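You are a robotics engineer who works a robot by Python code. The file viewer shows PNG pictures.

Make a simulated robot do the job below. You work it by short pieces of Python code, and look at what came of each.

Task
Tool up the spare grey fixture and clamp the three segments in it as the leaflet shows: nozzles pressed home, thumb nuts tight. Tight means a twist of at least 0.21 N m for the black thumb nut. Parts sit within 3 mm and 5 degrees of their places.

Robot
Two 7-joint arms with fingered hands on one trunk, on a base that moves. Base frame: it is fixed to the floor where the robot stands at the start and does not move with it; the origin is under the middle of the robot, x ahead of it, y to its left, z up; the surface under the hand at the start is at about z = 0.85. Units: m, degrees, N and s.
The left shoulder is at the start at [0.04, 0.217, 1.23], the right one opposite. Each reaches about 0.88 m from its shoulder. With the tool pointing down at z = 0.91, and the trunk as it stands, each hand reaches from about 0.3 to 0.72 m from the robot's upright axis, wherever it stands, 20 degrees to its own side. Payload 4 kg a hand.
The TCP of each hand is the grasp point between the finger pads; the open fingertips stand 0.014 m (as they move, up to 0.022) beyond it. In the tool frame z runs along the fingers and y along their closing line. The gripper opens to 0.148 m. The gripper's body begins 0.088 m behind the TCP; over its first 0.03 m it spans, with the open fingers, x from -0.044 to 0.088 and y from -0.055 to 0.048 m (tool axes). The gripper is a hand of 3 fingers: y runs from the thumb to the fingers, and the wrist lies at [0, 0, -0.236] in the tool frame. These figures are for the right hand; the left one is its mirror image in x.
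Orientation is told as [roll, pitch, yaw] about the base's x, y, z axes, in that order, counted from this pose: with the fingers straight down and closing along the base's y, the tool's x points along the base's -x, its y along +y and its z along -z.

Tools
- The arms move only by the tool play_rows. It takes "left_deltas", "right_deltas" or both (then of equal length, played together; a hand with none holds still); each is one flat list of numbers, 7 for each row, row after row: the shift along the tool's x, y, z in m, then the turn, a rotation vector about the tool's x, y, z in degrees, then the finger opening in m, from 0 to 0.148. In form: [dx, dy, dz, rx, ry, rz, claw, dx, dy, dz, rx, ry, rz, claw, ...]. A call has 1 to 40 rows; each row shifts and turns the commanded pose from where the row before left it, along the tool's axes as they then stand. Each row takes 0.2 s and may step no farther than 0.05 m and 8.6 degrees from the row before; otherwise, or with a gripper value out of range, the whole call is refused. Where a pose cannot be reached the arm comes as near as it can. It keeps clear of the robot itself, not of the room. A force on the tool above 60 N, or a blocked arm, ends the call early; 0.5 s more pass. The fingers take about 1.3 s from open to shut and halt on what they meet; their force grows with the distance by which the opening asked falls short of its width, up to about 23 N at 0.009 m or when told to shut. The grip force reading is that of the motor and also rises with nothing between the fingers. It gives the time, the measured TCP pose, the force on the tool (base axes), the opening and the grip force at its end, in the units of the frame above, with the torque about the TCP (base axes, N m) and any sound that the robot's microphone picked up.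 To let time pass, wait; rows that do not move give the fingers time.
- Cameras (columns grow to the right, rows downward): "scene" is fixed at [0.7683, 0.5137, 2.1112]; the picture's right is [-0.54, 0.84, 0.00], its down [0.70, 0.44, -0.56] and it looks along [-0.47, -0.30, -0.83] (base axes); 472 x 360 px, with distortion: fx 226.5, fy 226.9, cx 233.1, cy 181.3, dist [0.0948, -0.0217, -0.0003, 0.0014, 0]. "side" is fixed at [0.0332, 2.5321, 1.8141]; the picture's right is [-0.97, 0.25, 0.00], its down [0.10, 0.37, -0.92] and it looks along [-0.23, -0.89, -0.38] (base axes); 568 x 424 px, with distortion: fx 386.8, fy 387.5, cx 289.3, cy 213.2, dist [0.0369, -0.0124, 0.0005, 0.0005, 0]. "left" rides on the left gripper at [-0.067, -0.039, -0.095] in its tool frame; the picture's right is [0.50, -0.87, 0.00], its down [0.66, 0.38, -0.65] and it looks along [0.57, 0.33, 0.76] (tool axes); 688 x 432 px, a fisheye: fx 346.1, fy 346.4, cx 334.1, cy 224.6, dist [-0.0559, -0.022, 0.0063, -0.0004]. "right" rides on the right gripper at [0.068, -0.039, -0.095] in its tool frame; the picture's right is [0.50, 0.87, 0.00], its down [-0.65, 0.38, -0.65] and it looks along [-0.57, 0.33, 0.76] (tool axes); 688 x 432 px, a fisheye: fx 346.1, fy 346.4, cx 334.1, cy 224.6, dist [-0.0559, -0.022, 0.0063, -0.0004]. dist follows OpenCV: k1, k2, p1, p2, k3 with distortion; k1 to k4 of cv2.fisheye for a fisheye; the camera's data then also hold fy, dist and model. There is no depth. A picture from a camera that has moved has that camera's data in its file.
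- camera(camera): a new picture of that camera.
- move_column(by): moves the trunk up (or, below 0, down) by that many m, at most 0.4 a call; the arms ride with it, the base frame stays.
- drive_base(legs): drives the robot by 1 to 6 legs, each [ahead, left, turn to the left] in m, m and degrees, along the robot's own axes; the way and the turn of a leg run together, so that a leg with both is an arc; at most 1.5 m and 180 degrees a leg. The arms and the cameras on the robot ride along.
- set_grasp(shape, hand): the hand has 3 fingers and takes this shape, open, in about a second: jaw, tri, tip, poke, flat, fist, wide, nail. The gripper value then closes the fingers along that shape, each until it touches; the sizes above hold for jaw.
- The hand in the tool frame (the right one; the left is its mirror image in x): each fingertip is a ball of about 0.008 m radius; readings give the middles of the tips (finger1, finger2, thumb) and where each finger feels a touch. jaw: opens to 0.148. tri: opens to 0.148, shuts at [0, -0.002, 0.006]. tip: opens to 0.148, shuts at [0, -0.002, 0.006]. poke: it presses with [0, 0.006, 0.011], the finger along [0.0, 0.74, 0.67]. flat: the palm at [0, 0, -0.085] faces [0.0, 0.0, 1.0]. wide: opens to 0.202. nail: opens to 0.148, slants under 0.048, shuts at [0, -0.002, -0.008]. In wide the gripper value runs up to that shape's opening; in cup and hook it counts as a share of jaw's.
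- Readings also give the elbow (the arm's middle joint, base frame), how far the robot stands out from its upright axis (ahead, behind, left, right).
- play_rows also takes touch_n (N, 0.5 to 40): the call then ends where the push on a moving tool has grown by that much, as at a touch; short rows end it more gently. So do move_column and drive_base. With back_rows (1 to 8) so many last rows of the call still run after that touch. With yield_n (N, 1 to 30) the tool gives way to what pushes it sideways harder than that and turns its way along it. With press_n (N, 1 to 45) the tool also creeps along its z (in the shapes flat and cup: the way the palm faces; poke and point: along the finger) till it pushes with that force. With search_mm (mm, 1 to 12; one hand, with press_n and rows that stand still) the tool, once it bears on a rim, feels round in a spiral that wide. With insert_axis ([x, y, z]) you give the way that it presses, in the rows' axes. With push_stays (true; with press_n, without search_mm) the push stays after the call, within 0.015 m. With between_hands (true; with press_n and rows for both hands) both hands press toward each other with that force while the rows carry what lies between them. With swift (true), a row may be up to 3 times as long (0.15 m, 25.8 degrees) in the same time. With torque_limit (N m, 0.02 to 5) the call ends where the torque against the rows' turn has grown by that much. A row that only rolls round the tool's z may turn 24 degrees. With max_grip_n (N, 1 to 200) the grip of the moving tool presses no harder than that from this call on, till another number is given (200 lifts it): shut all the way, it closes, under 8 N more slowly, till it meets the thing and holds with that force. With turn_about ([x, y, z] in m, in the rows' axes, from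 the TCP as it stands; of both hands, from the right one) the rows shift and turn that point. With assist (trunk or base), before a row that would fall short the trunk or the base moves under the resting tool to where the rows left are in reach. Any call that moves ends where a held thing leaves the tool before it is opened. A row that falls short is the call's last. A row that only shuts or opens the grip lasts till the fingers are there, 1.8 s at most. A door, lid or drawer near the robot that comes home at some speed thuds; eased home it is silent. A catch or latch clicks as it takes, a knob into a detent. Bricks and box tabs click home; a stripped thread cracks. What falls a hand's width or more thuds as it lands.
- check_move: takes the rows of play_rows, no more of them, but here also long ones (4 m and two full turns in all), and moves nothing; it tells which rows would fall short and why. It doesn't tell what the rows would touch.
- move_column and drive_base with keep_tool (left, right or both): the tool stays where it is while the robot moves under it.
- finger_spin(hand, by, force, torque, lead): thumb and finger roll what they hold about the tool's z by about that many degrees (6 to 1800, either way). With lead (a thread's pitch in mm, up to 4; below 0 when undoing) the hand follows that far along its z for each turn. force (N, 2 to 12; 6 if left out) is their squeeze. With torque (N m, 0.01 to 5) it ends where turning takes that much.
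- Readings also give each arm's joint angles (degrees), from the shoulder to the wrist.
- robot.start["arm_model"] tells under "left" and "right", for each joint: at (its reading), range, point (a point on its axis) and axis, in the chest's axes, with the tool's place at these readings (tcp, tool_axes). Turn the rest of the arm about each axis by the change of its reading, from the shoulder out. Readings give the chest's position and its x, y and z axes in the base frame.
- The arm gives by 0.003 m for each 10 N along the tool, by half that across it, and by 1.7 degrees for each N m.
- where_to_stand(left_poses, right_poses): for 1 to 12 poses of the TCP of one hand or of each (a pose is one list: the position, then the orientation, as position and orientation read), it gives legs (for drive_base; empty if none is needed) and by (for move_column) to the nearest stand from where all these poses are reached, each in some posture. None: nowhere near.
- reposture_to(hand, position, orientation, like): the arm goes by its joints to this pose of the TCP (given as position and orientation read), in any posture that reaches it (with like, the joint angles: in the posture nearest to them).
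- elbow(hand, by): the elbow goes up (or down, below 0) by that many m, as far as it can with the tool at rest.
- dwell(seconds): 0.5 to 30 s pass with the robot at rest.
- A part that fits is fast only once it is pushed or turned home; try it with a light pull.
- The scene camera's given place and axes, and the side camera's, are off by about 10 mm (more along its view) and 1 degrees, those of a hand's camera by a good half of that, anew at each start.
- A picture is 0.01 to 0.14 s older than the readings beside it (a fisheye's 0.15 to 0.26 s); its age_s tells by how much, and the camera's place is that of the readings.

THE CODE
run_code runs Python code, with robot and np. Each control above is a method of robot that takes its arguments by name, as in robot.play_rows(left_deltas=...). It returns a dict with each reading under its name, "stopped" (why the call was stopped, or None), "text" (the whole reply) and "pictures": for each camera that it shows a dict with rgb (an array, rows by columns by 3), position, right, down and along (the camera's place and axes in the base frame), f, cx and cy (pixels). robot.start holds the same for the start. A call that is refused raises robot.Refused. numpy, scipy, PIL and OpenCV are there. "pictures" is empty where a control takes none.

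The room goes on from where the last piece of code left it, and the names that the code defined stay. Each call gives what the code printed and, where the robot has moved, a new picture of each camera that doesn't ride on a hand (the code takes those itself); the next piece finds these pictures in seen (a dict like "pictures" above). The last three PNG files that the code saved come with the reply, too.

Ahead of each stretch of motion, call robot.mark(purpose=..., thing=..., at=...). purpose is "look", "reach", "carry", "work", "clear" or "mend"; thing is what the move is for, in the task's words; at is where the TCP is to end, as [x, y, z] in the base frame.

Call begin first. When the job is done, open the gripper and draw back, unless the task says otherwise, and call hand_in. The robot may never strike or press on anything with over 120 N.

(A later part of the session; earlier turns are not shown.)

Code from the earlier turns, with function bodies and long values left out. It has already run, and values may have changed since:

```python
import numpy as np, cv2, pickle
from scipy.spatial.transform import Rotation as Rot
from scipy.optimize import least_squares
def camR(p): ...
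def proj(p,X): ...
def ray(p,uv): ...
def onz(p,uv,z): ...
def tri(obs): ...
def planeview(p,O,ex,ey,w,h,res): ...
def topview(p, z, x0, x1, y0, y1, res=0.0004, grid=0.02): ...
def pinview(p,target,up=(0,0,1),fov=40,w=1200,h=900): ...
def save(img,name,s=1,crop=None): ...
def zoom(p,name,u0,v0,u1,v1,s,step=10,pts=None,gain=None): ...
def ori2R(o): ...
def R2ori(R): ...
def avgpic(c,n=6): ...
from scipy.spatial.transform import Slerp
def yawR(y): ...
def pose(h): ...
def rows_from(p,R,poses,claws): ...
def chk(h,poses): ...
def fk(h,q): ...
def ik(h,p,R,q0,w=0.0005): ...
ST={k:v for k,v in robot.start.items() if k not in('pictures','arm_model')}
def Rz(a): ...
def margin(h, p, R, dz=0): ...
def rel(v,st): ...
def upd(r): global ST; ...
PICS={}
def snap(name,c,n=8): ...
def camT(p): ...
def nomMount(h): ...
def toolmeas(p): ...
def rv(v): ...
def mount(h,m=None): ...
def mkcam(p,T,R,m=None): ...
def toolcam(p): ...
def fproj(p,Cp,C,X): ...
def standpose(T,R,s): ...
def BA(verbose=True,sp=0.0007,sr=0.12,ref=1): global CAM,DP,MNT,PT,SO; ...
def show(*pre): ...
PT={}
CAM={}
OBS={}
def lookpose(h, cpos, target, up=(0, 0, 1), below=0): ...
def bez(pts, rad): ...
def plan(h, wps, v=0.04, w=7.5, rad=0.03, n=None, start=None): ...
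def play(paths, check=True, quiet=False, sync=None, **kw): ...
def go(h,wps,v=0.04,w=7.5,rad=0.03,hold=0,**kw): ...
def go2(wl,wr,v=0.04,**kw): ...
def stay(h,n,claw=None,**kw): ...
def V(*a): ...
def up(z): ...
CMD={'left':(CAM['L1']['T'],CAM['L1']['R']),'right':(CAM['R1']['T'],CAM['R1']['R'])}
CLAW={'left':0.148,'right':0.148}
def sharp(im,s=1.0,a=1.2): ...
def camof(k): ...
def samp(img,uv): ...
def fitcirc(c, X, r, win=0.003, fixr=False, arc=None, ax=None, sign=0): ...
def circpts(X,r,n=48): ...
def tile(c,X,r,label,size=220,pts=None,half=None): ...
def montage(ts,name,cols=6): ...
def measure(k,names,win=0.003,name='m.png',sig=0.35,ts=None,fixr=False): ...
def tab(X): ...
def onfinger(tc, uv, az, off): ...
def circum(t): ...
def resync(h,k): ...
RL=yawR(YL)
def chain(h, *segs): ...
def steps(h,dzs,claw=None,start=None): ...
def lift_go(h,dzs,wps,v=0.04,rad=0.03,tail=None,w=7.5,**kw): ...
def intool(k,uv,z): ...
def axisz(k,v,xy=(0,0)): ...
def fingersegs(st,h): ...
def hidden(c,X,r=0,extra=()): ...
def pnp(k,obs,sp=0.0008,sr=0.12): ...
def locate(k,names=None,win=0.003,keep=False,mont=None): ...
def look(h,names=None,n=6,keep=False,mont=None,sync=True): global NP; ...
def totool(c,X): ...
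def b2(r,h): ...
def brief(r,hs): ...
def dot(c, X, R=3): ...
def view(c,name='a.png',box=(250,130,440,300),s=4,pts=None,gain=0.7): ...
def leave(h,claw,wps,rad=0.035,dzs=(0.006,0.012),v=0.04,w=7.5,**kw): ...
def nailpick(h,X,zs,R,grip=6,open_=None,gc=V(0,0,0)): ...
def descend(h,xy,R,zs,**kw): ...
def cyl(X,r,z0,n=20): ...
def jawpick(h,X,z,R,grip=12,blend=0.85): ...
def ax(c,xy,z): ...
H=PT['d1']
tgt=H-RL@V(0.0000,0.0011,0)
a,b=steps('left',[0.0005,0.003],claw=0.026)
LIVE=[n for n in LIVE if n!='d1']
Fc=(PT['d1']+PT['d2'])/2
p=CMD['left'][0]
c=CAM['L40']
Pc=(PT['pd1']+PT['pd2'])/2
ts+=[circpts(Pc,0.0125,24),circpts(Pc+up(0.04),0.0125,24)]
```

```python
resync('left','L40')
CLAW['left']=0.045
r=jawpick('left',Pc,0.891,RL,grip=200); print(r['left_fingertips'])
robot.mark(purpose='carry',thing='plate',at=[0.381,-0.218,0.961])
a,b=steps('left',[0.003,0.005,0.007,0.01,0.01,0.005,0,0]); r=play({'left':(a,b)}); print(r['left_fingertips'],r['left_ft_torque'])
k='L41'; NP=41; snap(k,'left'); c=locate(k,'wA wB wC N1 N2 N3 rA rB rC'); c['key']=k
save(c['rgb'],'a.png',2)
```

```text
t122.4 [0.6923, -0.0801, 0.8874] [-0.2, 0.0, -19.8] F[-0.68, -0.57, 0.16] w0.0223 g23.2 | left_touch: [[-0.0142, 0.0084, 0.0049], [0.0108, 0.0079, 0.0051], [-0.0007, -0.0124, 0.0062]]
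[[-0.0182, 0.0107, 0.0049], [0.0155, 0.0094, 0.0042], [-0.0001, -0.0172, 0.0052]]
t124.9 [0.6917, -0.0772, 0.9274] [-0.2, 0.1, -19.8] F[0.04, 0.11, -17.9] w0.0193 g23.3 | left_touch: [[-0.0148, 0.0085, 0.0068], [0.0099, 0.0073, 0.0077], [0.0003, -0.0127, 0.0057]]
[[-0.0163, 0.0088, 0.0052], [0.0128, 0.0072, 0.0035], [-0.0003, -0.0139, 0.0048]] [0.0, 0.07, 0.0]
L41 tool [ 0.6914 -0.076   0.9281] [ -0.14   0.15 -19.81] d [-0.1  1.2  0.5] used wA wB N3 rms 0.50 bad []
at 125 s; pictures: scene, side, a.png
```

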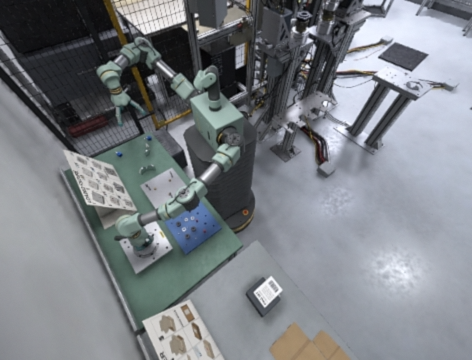

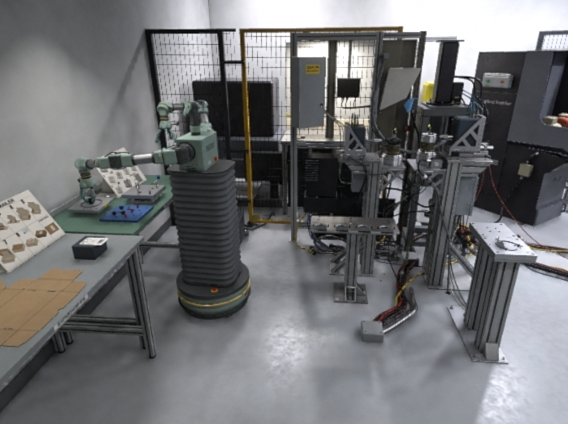

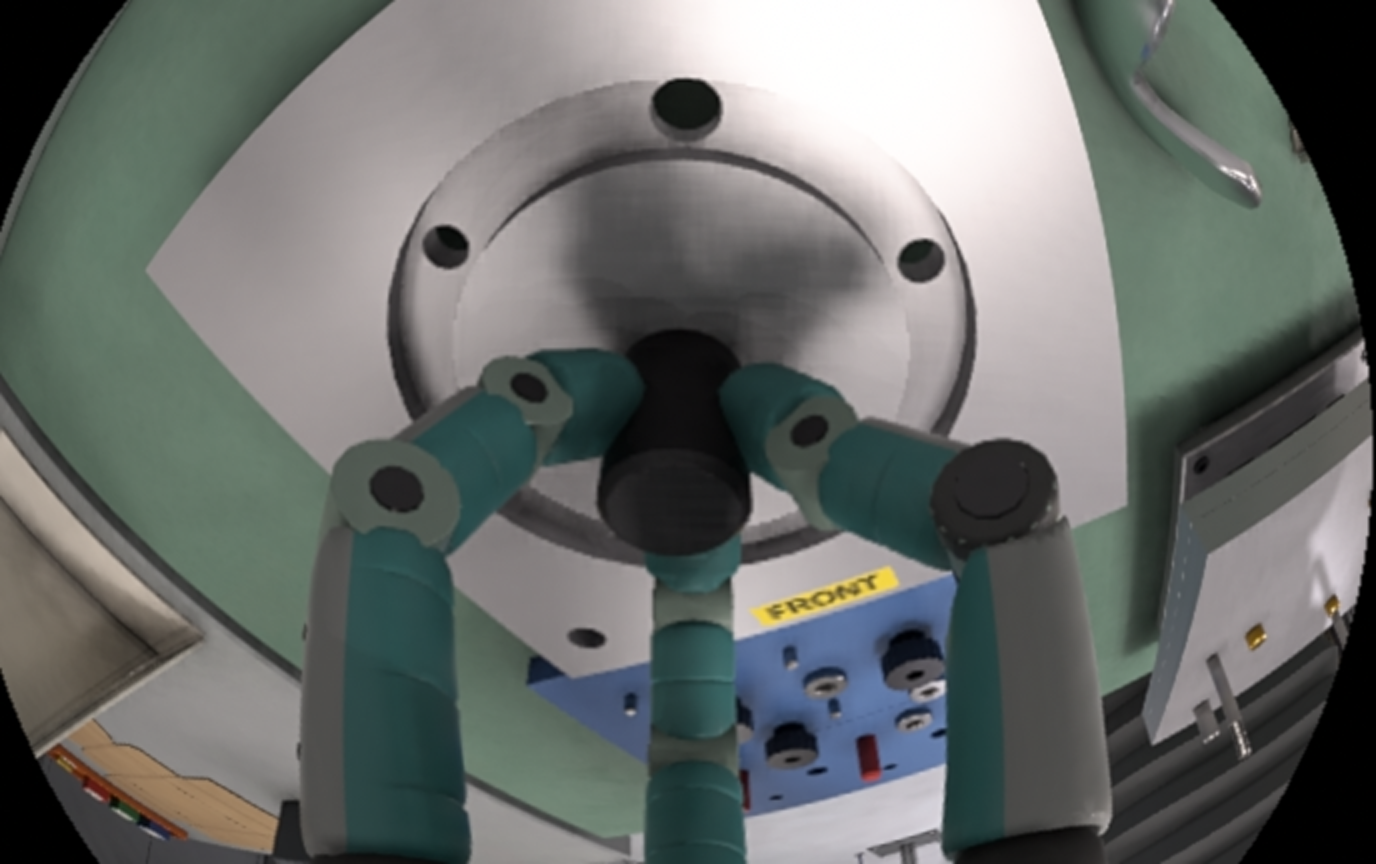

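```python
lib7=r'''
def pol(R,a,z=0): return V(R*np.cos(np.radians(a)),R*np.sin(np.radians(a)),z)
# plate frame: x ahead (away from FRONT), y left, z up, origin on its top
PH=[(pol(.058,a,-.008),.0066) for a in (90,-30,210)]+[(pol(.058,a,-.008),.00525) for a in (30,150,270)]+[(pol(.11,a),.0062) for a in (135,-45)]+[(pol(.0867,a),.0045) for a in (90,-30,210)]
def platecurves():
    P=[];N=[]
    def circ(C,r,n):
        a=np.linspace(0,2*np.pi,n,endpoint=False); E=np.stack([np.cos(a),np.sin(a),0*a],1); P.append(C+r*E); N.append(E)
    for C,r in PH: circ(C,r,24)
    circ(V(0,0,0),.066,90); circ(V(0,0,0),.050,70)
    for n in ([1,0,0],[-1,0,0],[0,1,0],[0,-1,0]):
        n=np.array(n,float); t=np.cross([0,0,1],n); P.append(0.1*n+np.linspace(-.097,.097,50)[:,None]*t); N.append(np.tile(n,(50,1)))
    return np.vstack(P),np.vstack(N)
def edgefit(c,O,Q,P,N,extra=(),its=(4,2.5,1.5,1.2),dof=None,prior=None,thr=6):
    img=c['rgb'].astype(np.float32); O=np.array(O,float); O0=O.copy(); Q0=Q.copy()
    W=O+P@Q.T; vis=np.array([not hidden(c,x,0,extra) for x in W]); P=P[vis]; N=N[vis]
    for win in its:
        W=O+P@Q.T; uv=proj(c,W); Tn=np.cross(N,[0,0,1.])@Q.T; tg=proj(c,W+1e-4*Tn)-uv; tg/=np.linalg.norm(tg,axis=1)[:,None]; nn=np.c_[-tg[:,1],tg[:,0]]
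        s=np.arange(-win,win+.01,.1); S=uv[:,None]+s[None,:,None]*nn[:,None]
        g=np.linalg.norm(samp(img,S+0.6*nn[:,None])-samp(img,S-0.6*nn[:,None]),axis=-1)
        j=g.argmax(1); ok=(g.max(1)>thr)&(j>0)&(j<len(s)-1); tgt=(uv+s[j][:,None]*nn)[ok]; n2=nn[ok]; P2=P[ok]
        m=np.ones(6) if dof is None else np.array(dof,float)
        def f(x):
            x=x*m; e=((proj(c,O+x[:3]+P2@(rv(x[3:])@Q).T)-tgt)*n2).sum(1)
            return e
        r=least_squares(f,np.zeros(6),loss='cauchy',f_scale=0.35,x_scale=[1e-3]*3+[1e-2]*3); x=r.x*m
        O=O+x[:3]; Q=rv(x[3:])@Q
    return O,Q,O+P@Q.T,(int(ok.sum()),round(float(np.median(np.abs(r.fun))),2))
def eul(Q): return Rot.from_matrix(Q).as_euler('xyz',degrees=True).round(2)
'''
open('lib7.py','w').write(lib7); exec(lib7)
PP,PN=platecurves()
c40=CAM['L40']
O,Q,W,q=edgefit(c40,Pc,Rz(-20.1),PP,PN,extra=[(Pc,Pc+up(0.03),0.015)]); print('on bench',O,eul(Q),q)
def platepnp(c,obs,O,Q):
    X=np.array([o[0] for o in obs]); uv=np.array([o[1] for o in obs])
    r=least_squares(lambda x:(proj(c,O+x[:3]+X@(rv(x[3:])@Q).T)-uv).ravel(),np.zeros(6),x_scale=1e-2); print(r.fun.round(1))
    return O+r.x[:3],rv(r.x[3:])@Q
obs=[(PH[1][0],(343,54.5)),(PH[3][0],(222.7,123)),(PH[5][0],(460.5,130)),(PH[6][0],(293,318.7)),(V(.1,.1,0),(72.5,135)),(V(-.1,.1,0),(287,339)),(V(-.1,-.1,0),(563,252))]
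O,Q=platepnp(c,obs,c['T']-up(0.024),Rz(-20.1)); print(O,eul(Q))
O,Q,W,q=edgefit(c,O,Q,PP,PN,extra=[(O,O+up(0.03),0.015)]); print('held',O,eul(Q),q,totool(c,O))
Oh,Qh=totool(c,O),c['R'].T@Q
zoom(c,'a.png',50,0,600,360,2,50,proj(c,W))
snap('L42','left'); c2=mkcam(PICS['L42'],c['T'],c['R']); O2,Q2,W,q=edgefit(c2,O,Q,PP,PN,extra=[(O,O+up(0.03),0.015)]); print('later',O2,eul(Q2),q); NP=42
```

```text
on bench [ 0.69153494 -0.07727464  0.86731426] [  0.04  -0.04 -20.11] (341, 0.11)
[-0.2 -0.1  0.2  0.3 -0.   0.1  0.6 -0.  -0.1 -0.2 -0.6 -0.   0.1 -0.1]
[ 0.69283668 -0.07511679  0.90304877] [ -3.25  -0.54 -20.25]
held [ 0.69303518 -0.07507381  0.90327868] [ -3.29  -0.58 -20.32] (289, 0.11) [-0.00125065  0.00151882  0.02477915]
later [ 0.69303724 -0.0750695   0.90327676] [ -3.3   -0.58 -20.33] (289, 0.1)
at 125 s; pictures: a.png
```

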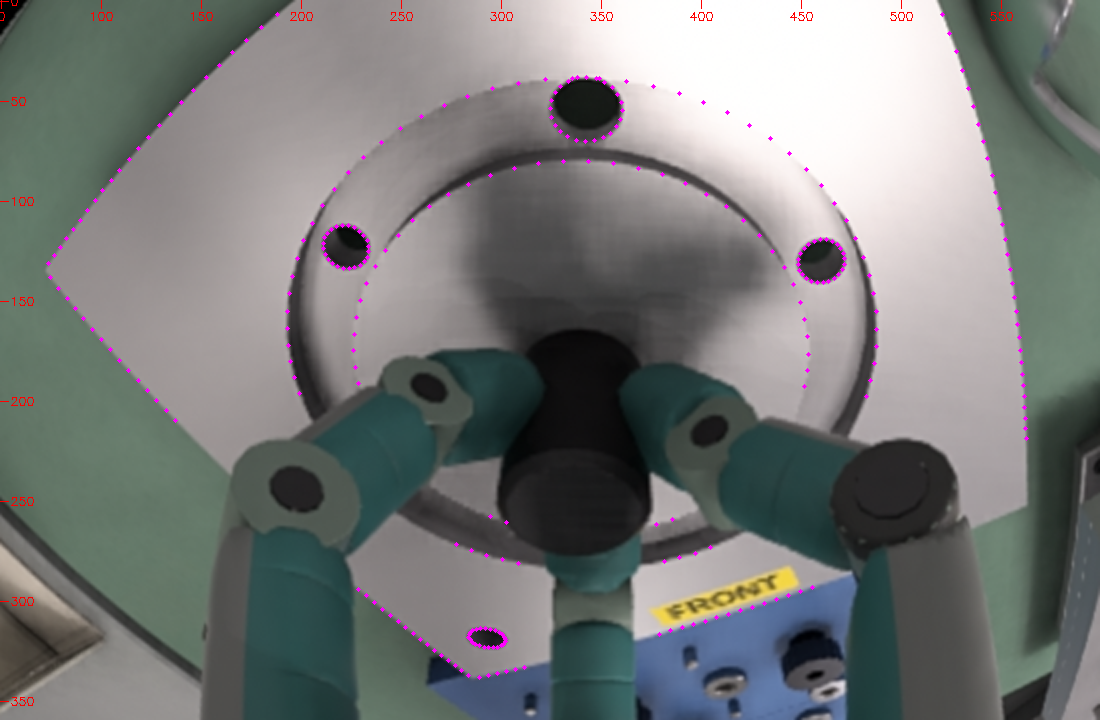

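```python
resync('left','L41'); CMD['left']=(CAM['L41']['T'].copy(),CAM['L41']['R'].copy()); p=CMD['left'][0]
Fc=(PT['d1']+PT['d2']+PT['h1']+PT['h2']+PT['h3'])/5; FY=-19.8; Qf=Rz(FY); print(Fc)
def platepose(z):
    R=Qf@Qh.T; return V(Fc[0],Fc[1],z)-R@Oh,R
Tt,Rt=platepose(1.003); print(Tt,R2ori(Rt))
r=go('left',[(V(p[0]-0.01,p[1],1.04),Rt,None),(Tt+up(0.012),Rt,None),(Tt,Rt,None)],v=0.025,rad=[0.06,0.01],hold=2)
NP+=1;k='L%d'%NP; snap(k,'left'); c=locate(k,'wA wB wC N1 N2 N3 rA rB rC',mont='b.png'); c['key']=k
O,Q,W,q=edgefit(c,c['T']+c['R']@Oh,c['R']@Qh,PP,PN,extra=[(c['T']-up(0.025),c['T']+up(0.01),0.015)],its=(8,5,3,1.5,1.2)); print('held',O,eul(Q),q,totool(c,O))
zoom(c,'a.png',0,0,688,432,2,50,proj(c,W))
```

```text
[ 0.38089552 -0.21834357  0.92051431]
[ 0.37904807 -0.22075226  1.02767108] [  3.16138731   0.69791142 -19.24623953]
t130.0 [0.379, -0.223, 1.0273] [3.3, 0.6, -18.9] F[-0.04, 0.18, -17.97] w0.0194 g22.6 | left_touch: [[-0.0154, 0.0091, 0.0059], [0.0098, 0.0063, 0.0087], [0.0001, -0.0118, 0.0047]]
L43 tool [ 0.3787 -0.2233  1.0273] [  3.24   0.59 -18.92] d [-0.6 -0.2 -0.4] used wA N1 rms 0.13 bad []
held [ 0.38048378 -0.22168551  1.00158115] [ -1.65  -0.15 -19.26] (274, 0.19) [-0.00145816  0.00068155  0.02580883]
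at 130 s; pictures: scene, side, b.png, a.png
```

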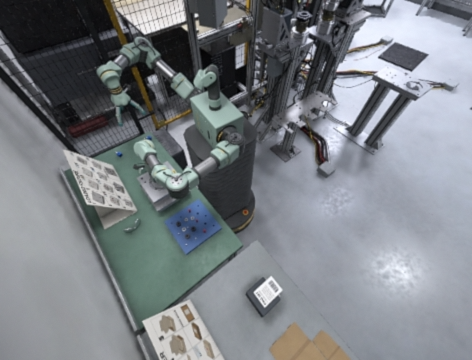

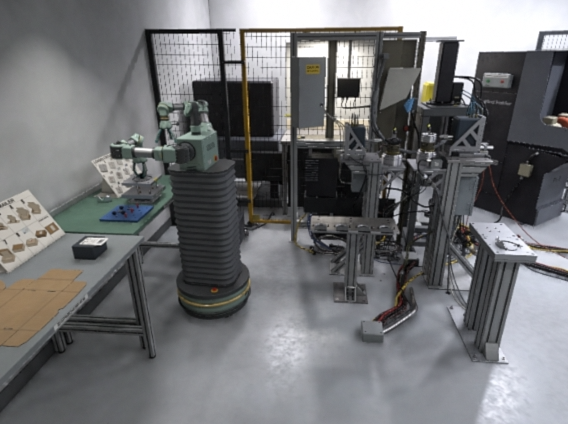

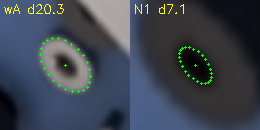

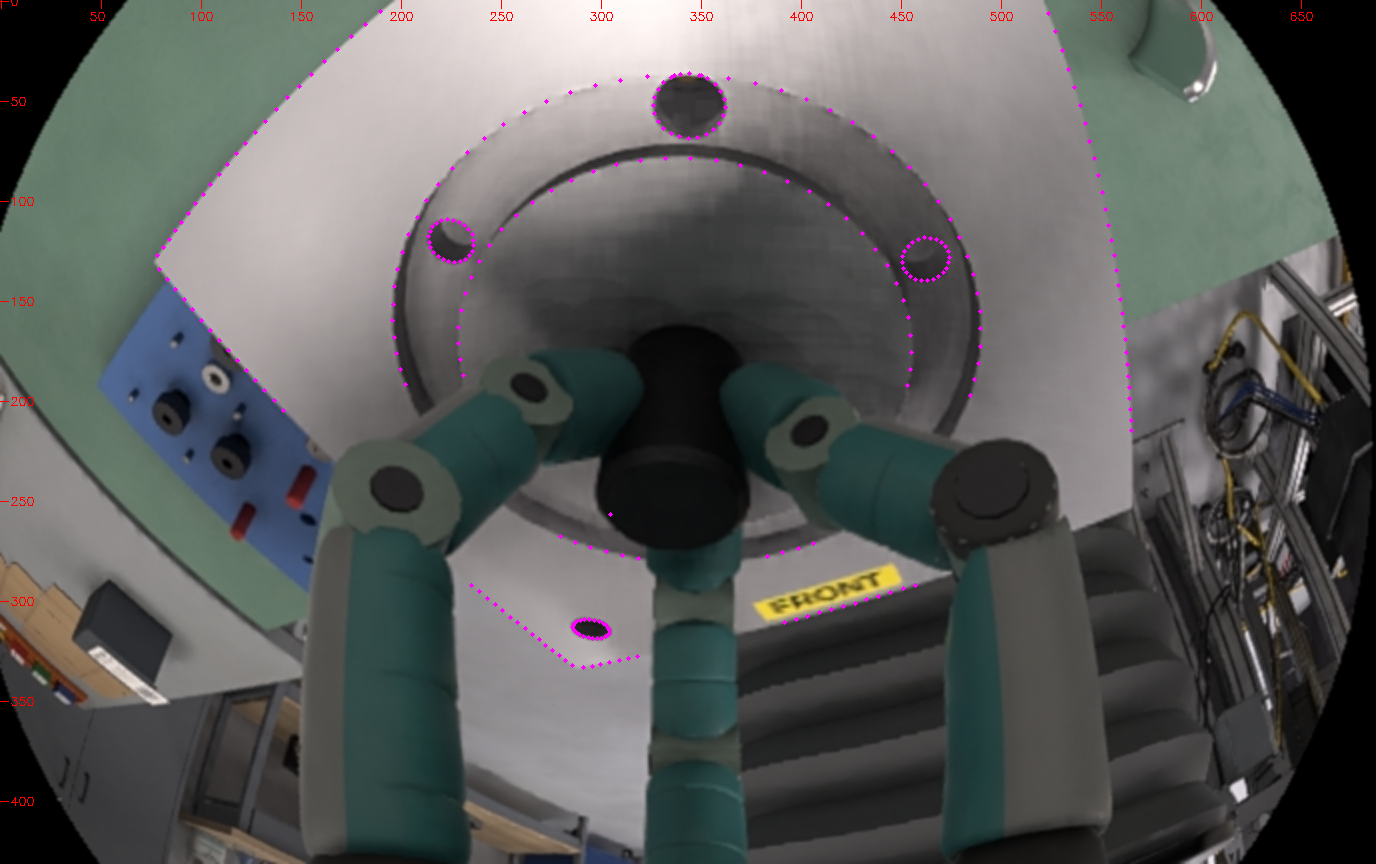

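```python
cl=c; Oh,Qh=totool(cl,O),cl['R'].T@Q
OBS[k]={}; measure(k,'wA N1 N2 rA rB',0.002,'b.png')
OBS[k].update(tBL=(48.3,192.2,.6))
for n in('rA','rB'): OBS[k][n]=tuple(OBS[k][n][:2])+(0.7,)
print(pnp(k,OBS[k])); cl=CAM[k]; print(cl['T'],R2ori(cl['R'])); O=cl['T']+cl['R']@Oh; Q=cl['R']@Qh; print(O-Fc,eul(Q))
NP+=1; kr='R%d'%NP; snap(kr,'right',12); cr=locate(kr,'k1 k2')
def box(O,Q,h,z0,z1,n=25):
    t=np.linspace(-h,h,n); L=[]
    for z in (z0,z1):
        for s in(-1,1): L+=[np.c_[t,0*t+s*h,0*t+z],np.c_[0*t+s*h,t,0*t+z]]
    return O+np.vstack(L)@Q.T
pts=np.vstack([box(O,Q,.1,0,-.0165),box(Fc,Qf,.11,0,0),[PT['s2'],PT['s3']],circpts(PT['d2']+up(0.025),0.005,8),[O+Q@h[0] for h in PH[6:]]])
zoom(cr,'a.png',390,130,540,320,6,20,proj(cr,pts))
```

```text
{'wA': array([ 0.35332008, -0.01261373]), 'N1': array([0.06754788, 0.10688151]), 'N2': array([0.13459015, 0.1555421 ]), 'rA': array([-1.9945722 ,  0.15483672]), 'rB': array([-1.07752694, -1.6382261 ]), 'tBL': array([-0.00227702, -0.34087242])}
[ 0.37878198 -0.22318533  1.02728723] [  3.24122678   0.61155423 -18.94206579]
[-0.00029959 -0.0032021   0.08102982] [ -1.64  -0.13 -19.29]
R44 tool [ 0.1999 -0.5593  1.1887] [  0.21   0.05 -14.96] d None used  rms -1.00 bad []
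at 130 s; pictures: b.png, a.png
```

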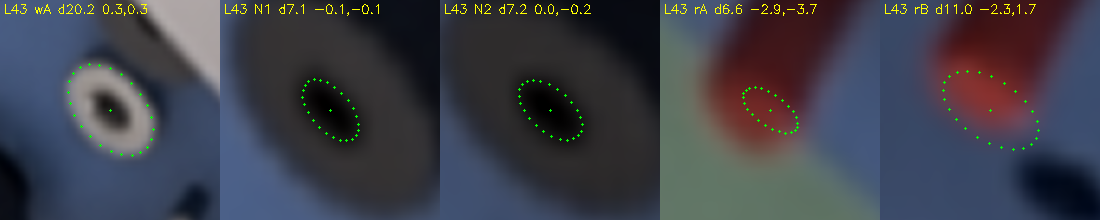

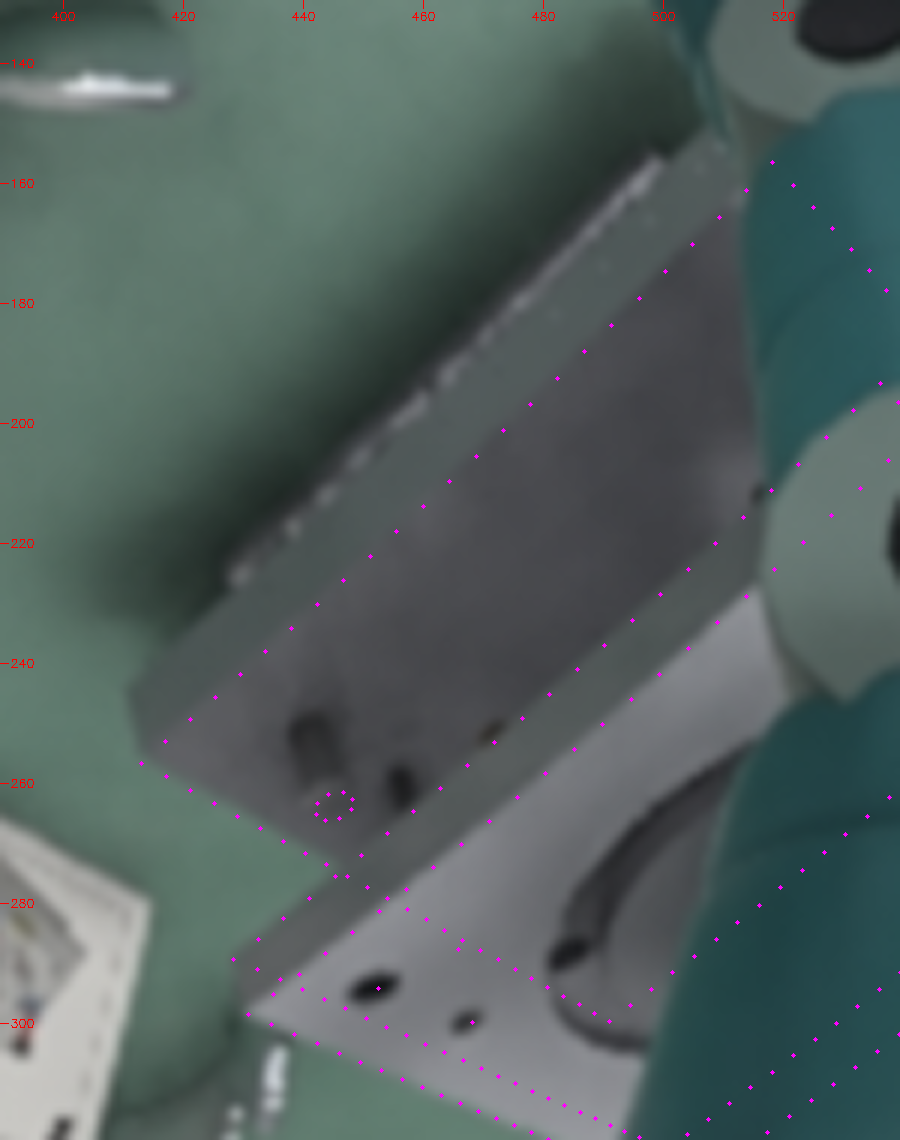

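```python
CMD['left']=(cl['T'].copy(),cl['R'].copy())
def platestate():
    global NP,cl,Oh,Qh,O,Q
    NP+=1;k='L%d'%NP; snap(k,'left'); cl=locate(k,'wA wB wC N1 N2 N3'); cl['key']=k
    ob=dict(cl['obs']); OBS[k]={}; measure(k,'N2',0.002,ts=[]); ob.update(OBS.pop(k)); e=pnp(k,ob); cl=CAM[k]; cl['key']=k
    O,Q,W,q=edgefit(cl,cl['T']+cl['R']@Oh,cl['R']@Qh,PP,PN,extra=[(cl['T']-up(0.025),cl['T']+up(0.01),0.015)],its=(6,4,2.5,1.5,1.2))
    Oh,Qh=totool(cl,O),cl['R'].T@Q
    err=[(O+Q@(h[0]-up(0.0165))-(Fc+Qf@h[0]))*1000 for h in PH[8:]]
    print('plate',((O-Fc)*1000).round(1),eul(Q),q,'in hand',(Oh*1000).round(1),'holes',np.round(err,1).tolist())
def rightcheck():
    global NP
    NP+=1; kr='R%d'%NP; snap(kr,'right',12); cr=mkcam(PICS[kr],CAM['R3']['T'],CAM['R3']['R'])
    t=np.linspace(-.108,.09,50); P_=np.vstack([np.c_[t,0*t-.11,0*t],np.c_[0*t+.11,np.linspace(-.107,-.05,50),0*t]]); N_=np.vstack([np.tile([0,-1.,0],(50,1)),np.tile([1.,0,0],(50,1))])
    a=edgefit(cr,Fc,Qf,P_,N_,dof=[1,1,0,0,0,0],its=(2,1.5),thr=3)
    b=edgefit(cr,O,Q,PP,PN,dof=[1,1,0,0,0,0],its=(2.5,1.5),thr=4,extra=[(cl['T']+up(0.0),cl['T']+up(0.1),0.06)])
    print('right: fixture',((a[0]-Fc)*1000).round(1),a[3],'plate',((b[0]-O)*1000).round(1),b[3])
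rightcheck()
Qt=Qf@Rot.from_euler('x',0.3,degrees=True).as_matrix(); Rt=Qt@Qh.T; Tt=V(Fc[0],Fc[1],1.0015)-Rt@Oh
p,R=CMD['left']; sl=Slerp([0,1],Rot.from_matrix([R,Rt]))
rows=[(p+(Tt-p)*s,sl(s).as_matrix()) for s in (0.4,0.8,1,1)]
r=play({'left':(rows,[0]*4)}); platestate(); rightcheck()
```

```text
right: fixture [-0.7  1.1  0. ] (86, 0.1) plate [2.1 1.7 0. ] (96, 0.12)
t130.9 [0.3777, -0.2224, 1.0264] [5.3, 0.6, -19.2] F[0.0, 0.0, -18.3] w0.0194 g23.5 | left_touch: [[-0.0148, 0.009, 0.0053], [0.0102, 0.0061, 0.0084], [0.0003, -0.0116, 0.005]]
L46 tool [ 0.379  -0.2227  1.0267] [  5.13   0.61 -19.27] d [ 0.3 -0.7 -0.7] used wA N1 rms 0.13 bad []
plate [ 0.2 -2.  80.5] [ -0.04  -0.1  -19.74] (275, 0.2) in hand [-1.5  0.5 25.8] holes [[0.2, -2.0, 64.0], [0.3, -2.0, 64.2], [0.3, -2.1, 63.9]]
right: fixture [-0.6  0.9  0. ] (84, 0.1) plate [2.7 3.6 0. ] (96, 0.16)
at 131 s; pictures: scene, side
```

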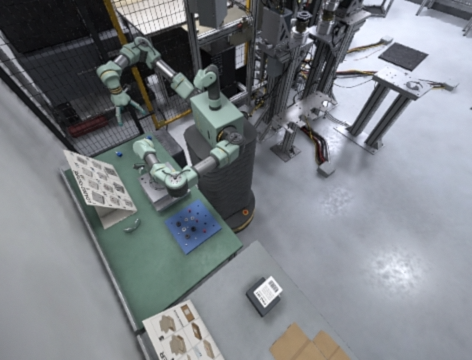

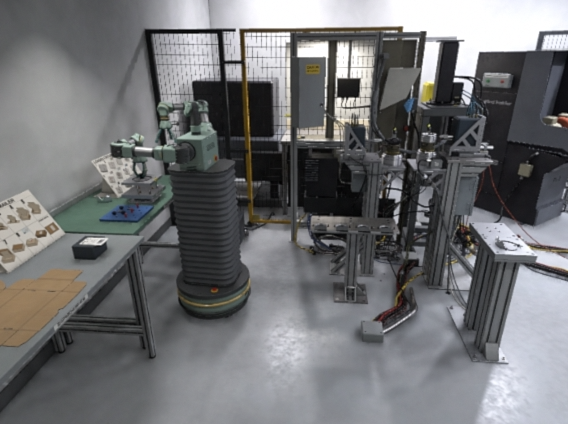

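```python
def joint(kl,kr,extraL={},show_=False):
    global O,Q,cl
    p=PICS[kl]; T0,R0_=toolmeas(p); t,M=mount('left'); cr=mkcam(PICS[kr],CAM['R3']['T'],CAM['R3']['R']); c=CAM[kl]
    OBS[kl]={}; ts=measure(kl,'wA N1 N2',0.002,ts=[]); ob=OBS.pop(kl); ob.update(extraL)
    ro=[]
    for C,r_ in (PH[7],PH[9]):
        X,rr,s=fitcirc(cr,O+Q@C,r_*0.92,0.005,sign=-1); ro.append((C,proj(cr,X))); ts.append(tile(cr,X,rr,'R'))
    ns=list(ob); o=np.array([ob[n] for n in ns]); X=np.array([PT[n] for n in ns])
    def f(x):
        R=rv(x[3:6])@R0_; T=T0+x[:3]
        e2=[(proj(cr,T+R@(Oh+Qh@C))+x[6:8]-uv)/0.15 for C,uv in ro]
        return np.r_[((fproj(p,T+R@t,R@M,X)-o[:,:2])/o[:,2:3]).ravel(),np.ravel(e2),x[:3]/0.0008,x[3:6]/np.radians(0.1),x[6:8]/0.3]
    s=least_squares(f,np.zeros(8),x_scale=[1e-3]*6+[1,1]); x=s.x; sd=np.sqrt(np.diag(np.linalg.inv(s.jac.T@s.jac)))
    cl=CAM[kl]=mkcam(p,T0+x[:3],rv(x[3:6])@R0_); cl['key']=kl; O=cl['T']+cl['R']@Oh; Q=cl['R']@Qh
    print('res',s.fun.round(1)); print('plate',((O-Fc)*1000).round(1),eul(Q),'sd',(sd[:3]*1000).round(2),'tool',cl['T'].round(4))
    if show_: montage(ts,'b.png')
joint('L46','R47',show_=True)
# a bench feature seen in several left pictures: foot of segment 2
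ts=[]
for k,uv in (('L12',(592,160)),('L26',(579,147)),('L32',(544,148)),('L46',(565,27))):
    ts.append(zoom(PICS[k],None,uv[0]-20,uv[1]-20,uv[0]+20,uv[1]+20,8,10))
montage(ts,'a.png')
```

```text
res [ 1.1 -1.1 -0.1 -0.4 -0.1 -0.1 -0.4 -1.  -0.4  0.1  1.   0.3  0.3 -3.
  0.5 -0.4  1.5  1.7]
plate [ 0.7 -1.2 81.4] [ -0.23  -0.14 -19.69] sd [0.45 0.52 0.49] tool [ 0.3795 -0.2217  1.0277]
at 131 s; pictures: b.png, a.png
```

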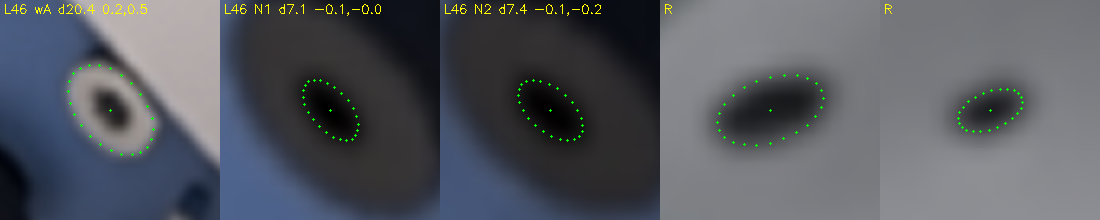

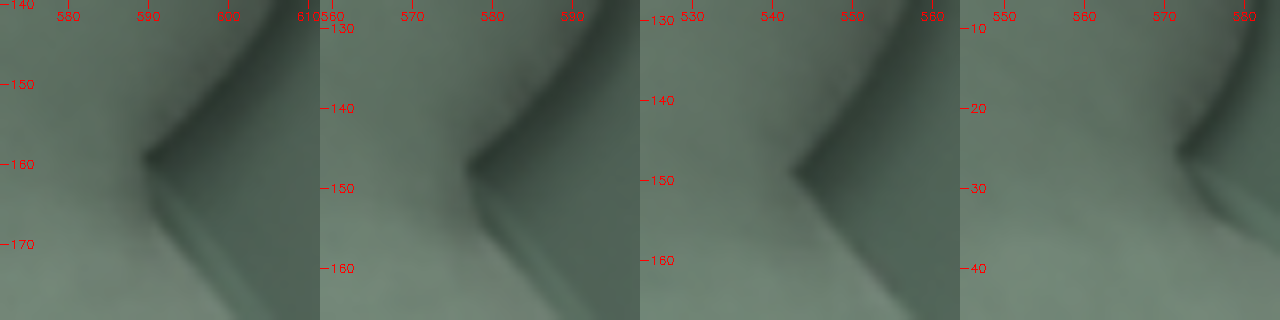

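```python
X,e=tri([(CAM['L12'],(589.7,159.5)),(CAM['L26'],(577,147.8)),(CAM['L32'],(542.7,149))]); print(X,e,proj(CAM['L46'],X))
for z in (0.850,0.852): print([onz(CAM[k],uv,z).round(4).tolist() for k,uv in (('L12',(589.7,159.5)),('L26',(577,147.8)),('L32',(542.7,149)),('L46',(571.8,25.8)))])
PT['sf']=X
joint('L46','R47',extraL={'sf':(571.8,25.8,0.5)})
```

```text
[ 0.28938538 -0.40958598  0.85135297] [array([-0.2,  0.1]), array([ 0.1, -0.3]), array([0.1, 0.2])] [572.05014099  26.85002654]
[[0.2879, -0.4105, 0.85], [0.2879, -0.41, 0.85], [0.2884, -0.4098, 0.85], [0.2896, -0.4106, 0.85]]
[[0.29, -0.4094, 0.852], [0.2898, -0.4091, 0.852], [0.2902, -0.4095, 0.852], [0.2907, -0.4097, 0.852]]
res [ 1.  -1.2 -0.  -0.4  0.  -0.2 -0.2  0.8 -0.2 -1.1 -0.3  0.1  0.7  0.4
  0.5 -3.   0.9 -1.   1.1  2. ]
plate [ 0.4 -1.1 81.6] [ -0.25  -0.1  -19.76] sd [0.35 0.41 0.31] tool [ 0.3793 -0.2216  1.0278]
at 131 s; pictures: none, as the robot has not moved
```

```python
R=CMD['left'][1]; CMD['left']=(cl['T'].copy(),R)
t=cl['T']+V(-0.0004,0.0011,0)
robot.mark(purpose='work',thing='plate',at=[0.379,-0.2205,0.963])
r=descend('left',t,R,[t[2]-d for d in (0.002,0.004,0.0055,0.007,0.0085,0.010,0.012,0.015,0.018)],touch_n=4); print(r['left_ft_torque'])
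platestate()
```

```text
t133.1 [0.3779, -0.2203, 1.0093] [5.2, 0.6, -19.3] F[0.3, 0.2, -17.7] w0.0194 g23.2 | left_touch: [[-0.0153, 0.0091, 0.0062], [0.0098, 0.0056, 0.0077], [0.0004, -0.0121, 0.0048]]
[-0.07, 0.02, -0.02]
L48 tool [ 0.3784 -0.2198  1.0105] [  5.25   0.66 -19.26] d [-0.   0.8  1. ] used wA N1 N3 rms 0.26 bad []
plate [-0.4  0.8 64.2] [ -0.3   -0.18 -19.66] (276, 0.19) in hand [-1.6  0.4 25.9] holes [[-0.6, 0.8, 47.2], [-0.2, 0.8, 48.1], [-0.3, 0.5, 47.7]]
at 133 s; pictures: scene, side
```

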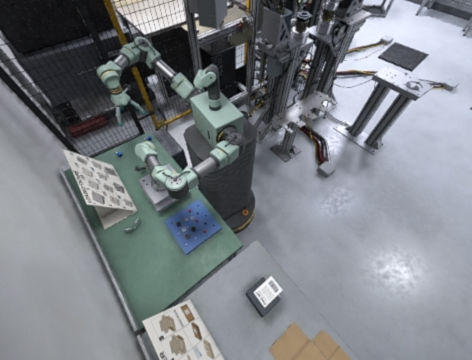

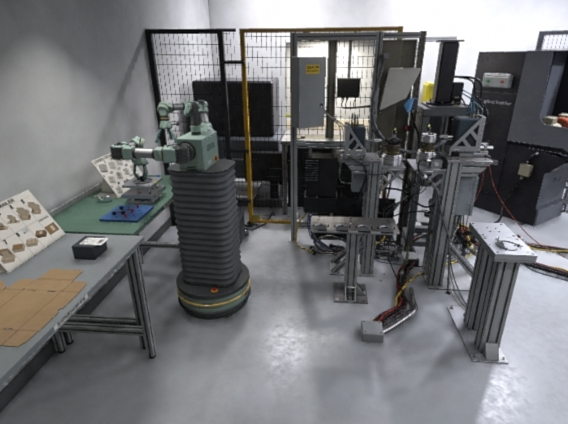

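```python
t=CMD['left'][0]+V(0.0002,-0.0004,0); R=CMD['left'][1]
r=descend('left',t,R,[t[2]-d for d in (0.005,0.010,0.015,0.019,0.022,0.025,0.029,0.034,0.039,0.043,0.046,0.048,0.05,0.052)],touch_n=9); print(r['left_ft_torque'])
platestate()
```

```text
t136.3 [0.3778, -0.2215, 0.9663] [5.3, 0.6, -19.3] F[-0.5, -1.3, -12.8] w0.0194 g23.0 STOP stopped in row 13 (left hand): the force on the tool changed by as much as was asked; the commanded pose now l | left_touch: [[-0.016, 0.0091, 0.0072], [0.0083, 0.0068, 0.01], [0.0003, -0.0113, 0.0042]]
[0.05, 0.08, 0.04]
L49 tool [ 0.3777 -0.2212  0.9666] [  5.3    0.65 -19.29] d [0.5 0.  0.3] used wA N1 N2 N3 rms 0.13 bad []
plate [-0.1 -0.1 16. ] [  0.13  -0.13 -19.75] (261, 0.2) in hand [-2.3  0.8 30.2] holes [[-0.1, -0.0, -0.3], [-0.0, 0.0, -0.4], [-0.1, -0.1, -0.8]]
at 136 s; pictures: scene, side
```

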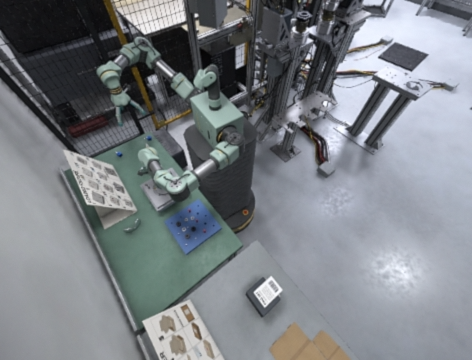

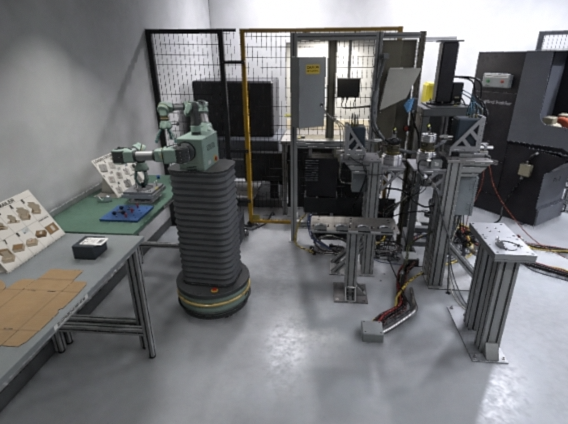

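```python
R=CMD['left'][1]; CMD['left']=(cl['T'].copy(),R); p=CMD['left'][0]
a,b=steps('left',[-0.002,-0.002,0]); r=play({'left':(a,b)},check=False)
robot.mark(purpose='clear',thing='plate',at=[0.379,-0.221,1.015])
a,b=steps('left',[0.001],claw=0.045); r=play({'left':(a+a,b+b)},check=False)
CMD['left']=(0.5*(np.array(r['left_position'])+cl['T']*[1,1,0]+up(r['left_position'][2])),R); p=CMD['left'][0]
D=PT['rC']; robot.mark(purpose='reach',thing='red pin',at=[round(D[0],3),round(D[1],3),0.89])
LIVE='wA wB wC N1 N2 N3 rA rB rC'.split()
r=lift_go('left',[0.008,0.018],[(V(p[0],p[1],1.018),RL,0.04),(V(0.40,-0.09,1.018),RL,0.03),(V(D[0],D[1],0.97),RL,None),(V(D[0],D[1],0.915),RL,None)],rad=[0.012,0.03,0.03],tail=[0],max_grip_n=200)
c=look('left',keep=True); print(totool(c,D))
view(c,box=(280,140,410,250),s=4,pts=np.vstack([circpts(D,0.0044,20),circpts(V(D[0],D[1],0.866),0.006,20)]))
```

```text
t136.9 [0.3778, -0.2214, 0.9661] [5.2, 0.5, -19.3] F[-2.8, -1.5, -1.8] w0.0195 g23.2 | left_touch: [[-0.0161, 0.0091, 0.0071], [0.0093, 0.0073, 0.0101], [-0.0003, -0.011, 0.0044]]
t137.9 [0.3793, -0.2188, 0.9619] [5.2, 0.5, -19.3] F[0.1, 0.7, -0.1] w0.0413 g0.1
t141.4 [0.4105, -0.0159, 0.9133] [0.0, -0.1, -19.5] F[-0.3, -0.3, -0.5] w0.0312 g0.0
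L50 tool [ 0.4115 -0.0159  0.9136] [ -0.02  -0.11 -19.41] d [0.4 0.5 0.3] used wA wB N1 N3 rms 0.25 bad []
[ 0.00039019 -0.00132394  0.02161157]
at 141 s; pictures: scene, side, a.png
```

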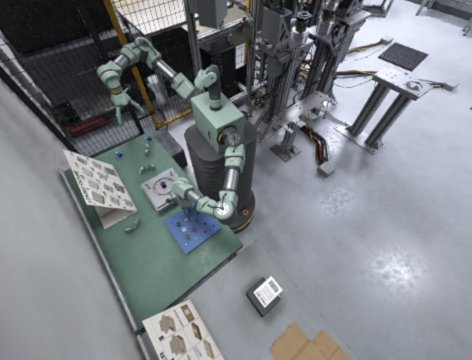

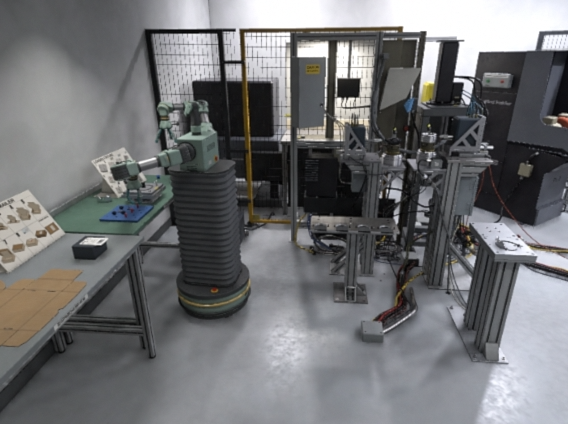

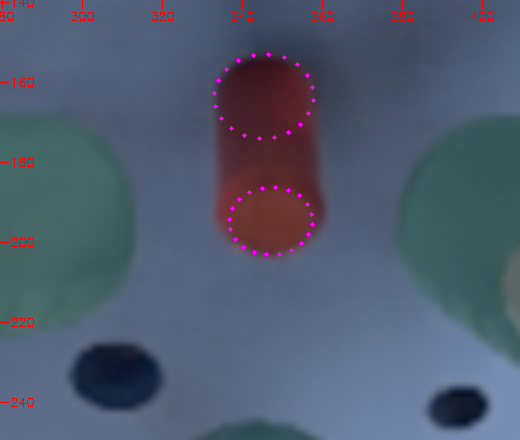

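```python
ZP=Fc[2]+0.016; Op=V(Fc[0],Fc[1],ZP)
GH={a:Op+Qf@pol(.058,a,-.008) for a in (30,150,270)}
def studs(): return [(PT[s]*[1,1,0]+up(0.93),PT[s],0.006) for s in('s1','s2','s3')]+[(Op,Op+up(0.03),0.016)]
def platefix(c,show_=None,extra=(),its=(5,3,1.5,1.2),sync=True):
    # hand pose from the seated plate's edges
    O_,Q_,W,q=edgefit(c,Op,Qf,PP,PN,extra=studs()+list(extra),its=its)
    dR=Qf@Q_.T; T=Op+dR@(c['T']-O_); R=dR@c['R']; k=c['key']; c2=mkcam(PICS[k],T,R); c2['key']=k; CAM[k]=c2
    print(k,'plate fix',T.round(4),R2ori(R).round(2),'moved',((T-c['T'])*1000).round(1),q)
    if sync: resync(c['cam'],k)
    if show_: zoom(c2,show_,0,0,688,432,1.5,50,proj(c,W))
    return c2
r=jawpick('left',D,0.8905,RL); assert 0.005<r['left_gripper_width']<0.013
LIVE.remove('rC'); p=CMD['left'][0]; H=GH[270]
robot.mark(purpose='carry',thing='red pin',at=[round(H[0],3),round(H[1],3),0.953])
r=lift_go('left',[0.005,0.008,0.01],[(V(p[0],p[1],1.03),RL,None),(V(H[0],H[1],1.035),RL,None),(V(H[0],H[1],0.978),RL,None)],rad=[0.06,0.012],tail=[0])
c=look('left'); c=platefix(c,'b.png'); print(totool(c,H))
view(c,box=(300,130,400,270),s=5,pts=np.vstack([circpts(H,0.00525,16),circpts(c['T']+c['R']@V(0,0,0.033),0.005,16),circpts(c['T']+c['R']@V(0,0,-0.0015),0.0044,16)]))
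```

```text
t144.2 [0.4101, -0.0188, 0.8907] [0.0, -0.1, -19.3] F[-0.04, -0.15, 0.09] w0.0079 g11.6 | left_touch: [[-0.0052, 0.0042, 0.0048], [0.0049, 0.0041, 0.0055], [0.0001, -0.003, 0.0066]]
t148.8 [0.3574, -0.2746, 0.9811] [0.0, -0.1, -19.3] F[0.9, 0.1, -0.1] w0.0086 g11.8 | left_touch: [[-0.0063, 0.004, 0.0051], [0.0051, 0.0052, 0.0052], [-0.0003, -0.0043, 0.0056]]
L51 tool [ 0.3581 -0.2746  0.9811] [ -0.04  -0.1  -19.43] d [ 0.3 -0.1 -0.2] used wA N3 rms 0.20 bad []
L51 plate fix [ 0.3579 -0.2748  0.9809] [-1.700e-01 -1.000e-02 -1.942e+01] moved [-0.3 -0.2 -0.2] (254, 0.18)
[-0.00257369  0.00303402  0.05239803]
at 149 s; pictures: scene, side, b.png, a.png
```

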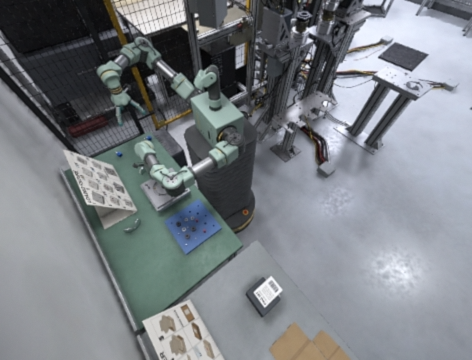

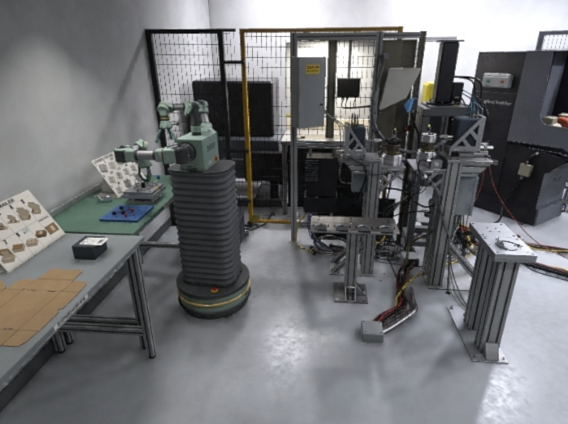

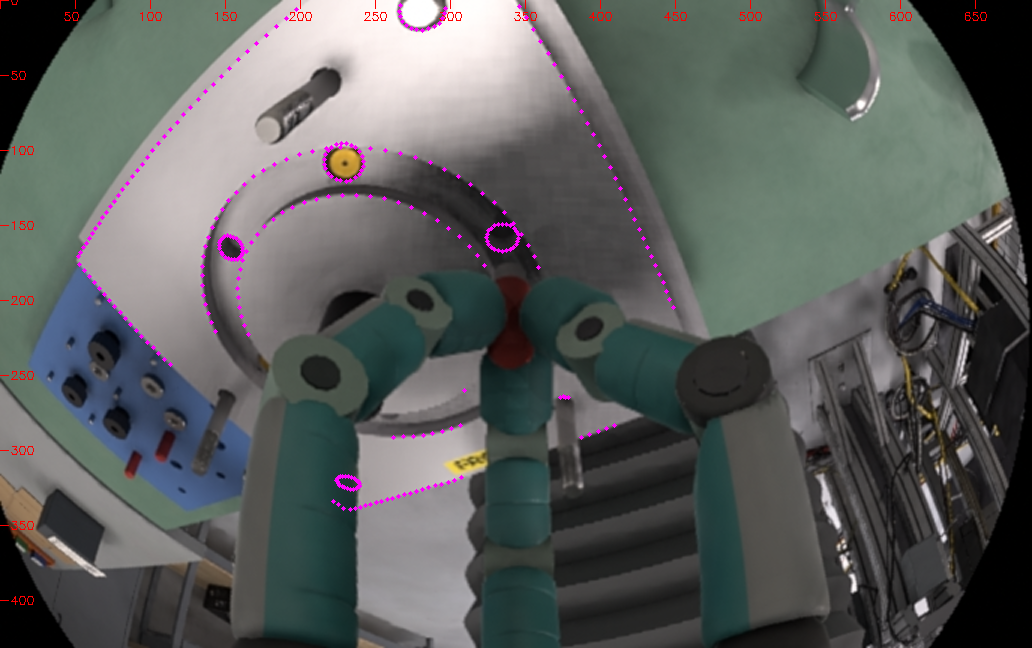

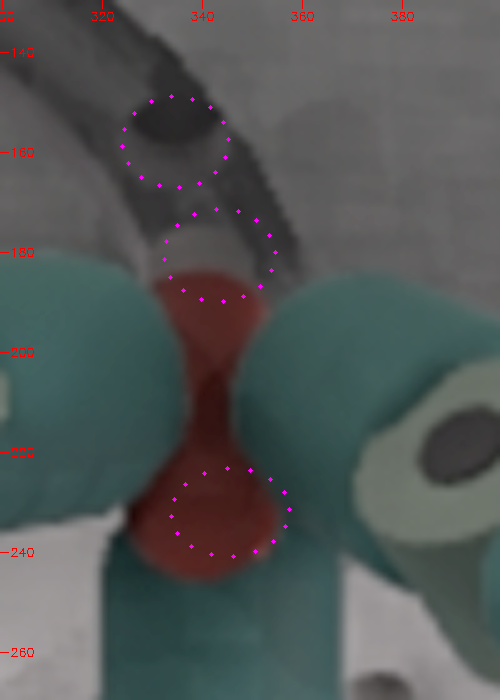

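```python
tgt=H-RL@V(0.0005,0.0021,0); tgt[:2]=c['T'][:2]+0.88*(tgt[:2]-c['T'][:2])
robot.mark(purpose='work',thing='red pin',at=[round(tgt[0],3),round(tgt[1],3),0.953])
r=descend('left',tgt,RL,[0.975,0.969,0.965,0.962,0.960,0.957,0.954,0.952],touch_n=4)
c=look('left',sync=False); c=platefix(c,sync=False); print(totool(c,H)); view(c,box=(300,150,400,270),s=4,pts=circpts(H,0.00525,16))
```

```text
t151.2 [0.363, -0.2743, 0.9536] [-0.1, 0.0, -19.5] F[-1.7, -1.7, 3.0] w0.0087 g11.6 STOP stopped in row 8 (left hand): the force on the tool changed by as much as was asked; the commanded pose now li | left_touch: [[-0.0065, 0.0039, 0.0049], [0.0048, 0.0049, 0.0057], [-0.0009, -0.0038, 0.0061]]
L52 tool [ 0.3629 -0.2742  0.9541] [ -0.03  -0.07 -19.47] d [0.1 0.4 0.5] used wB N3 rms 0.19 bad []
L52 plate fix [ 0.3628 -0.274   0.9538] [ -0.17   0.02 -19.47] moved [-0.1  0.3 -0.3] (236, 0.18)
[0.00176041 0.00056931 0.02530284]
at 151 s; pictures: scene, side, a.png
```

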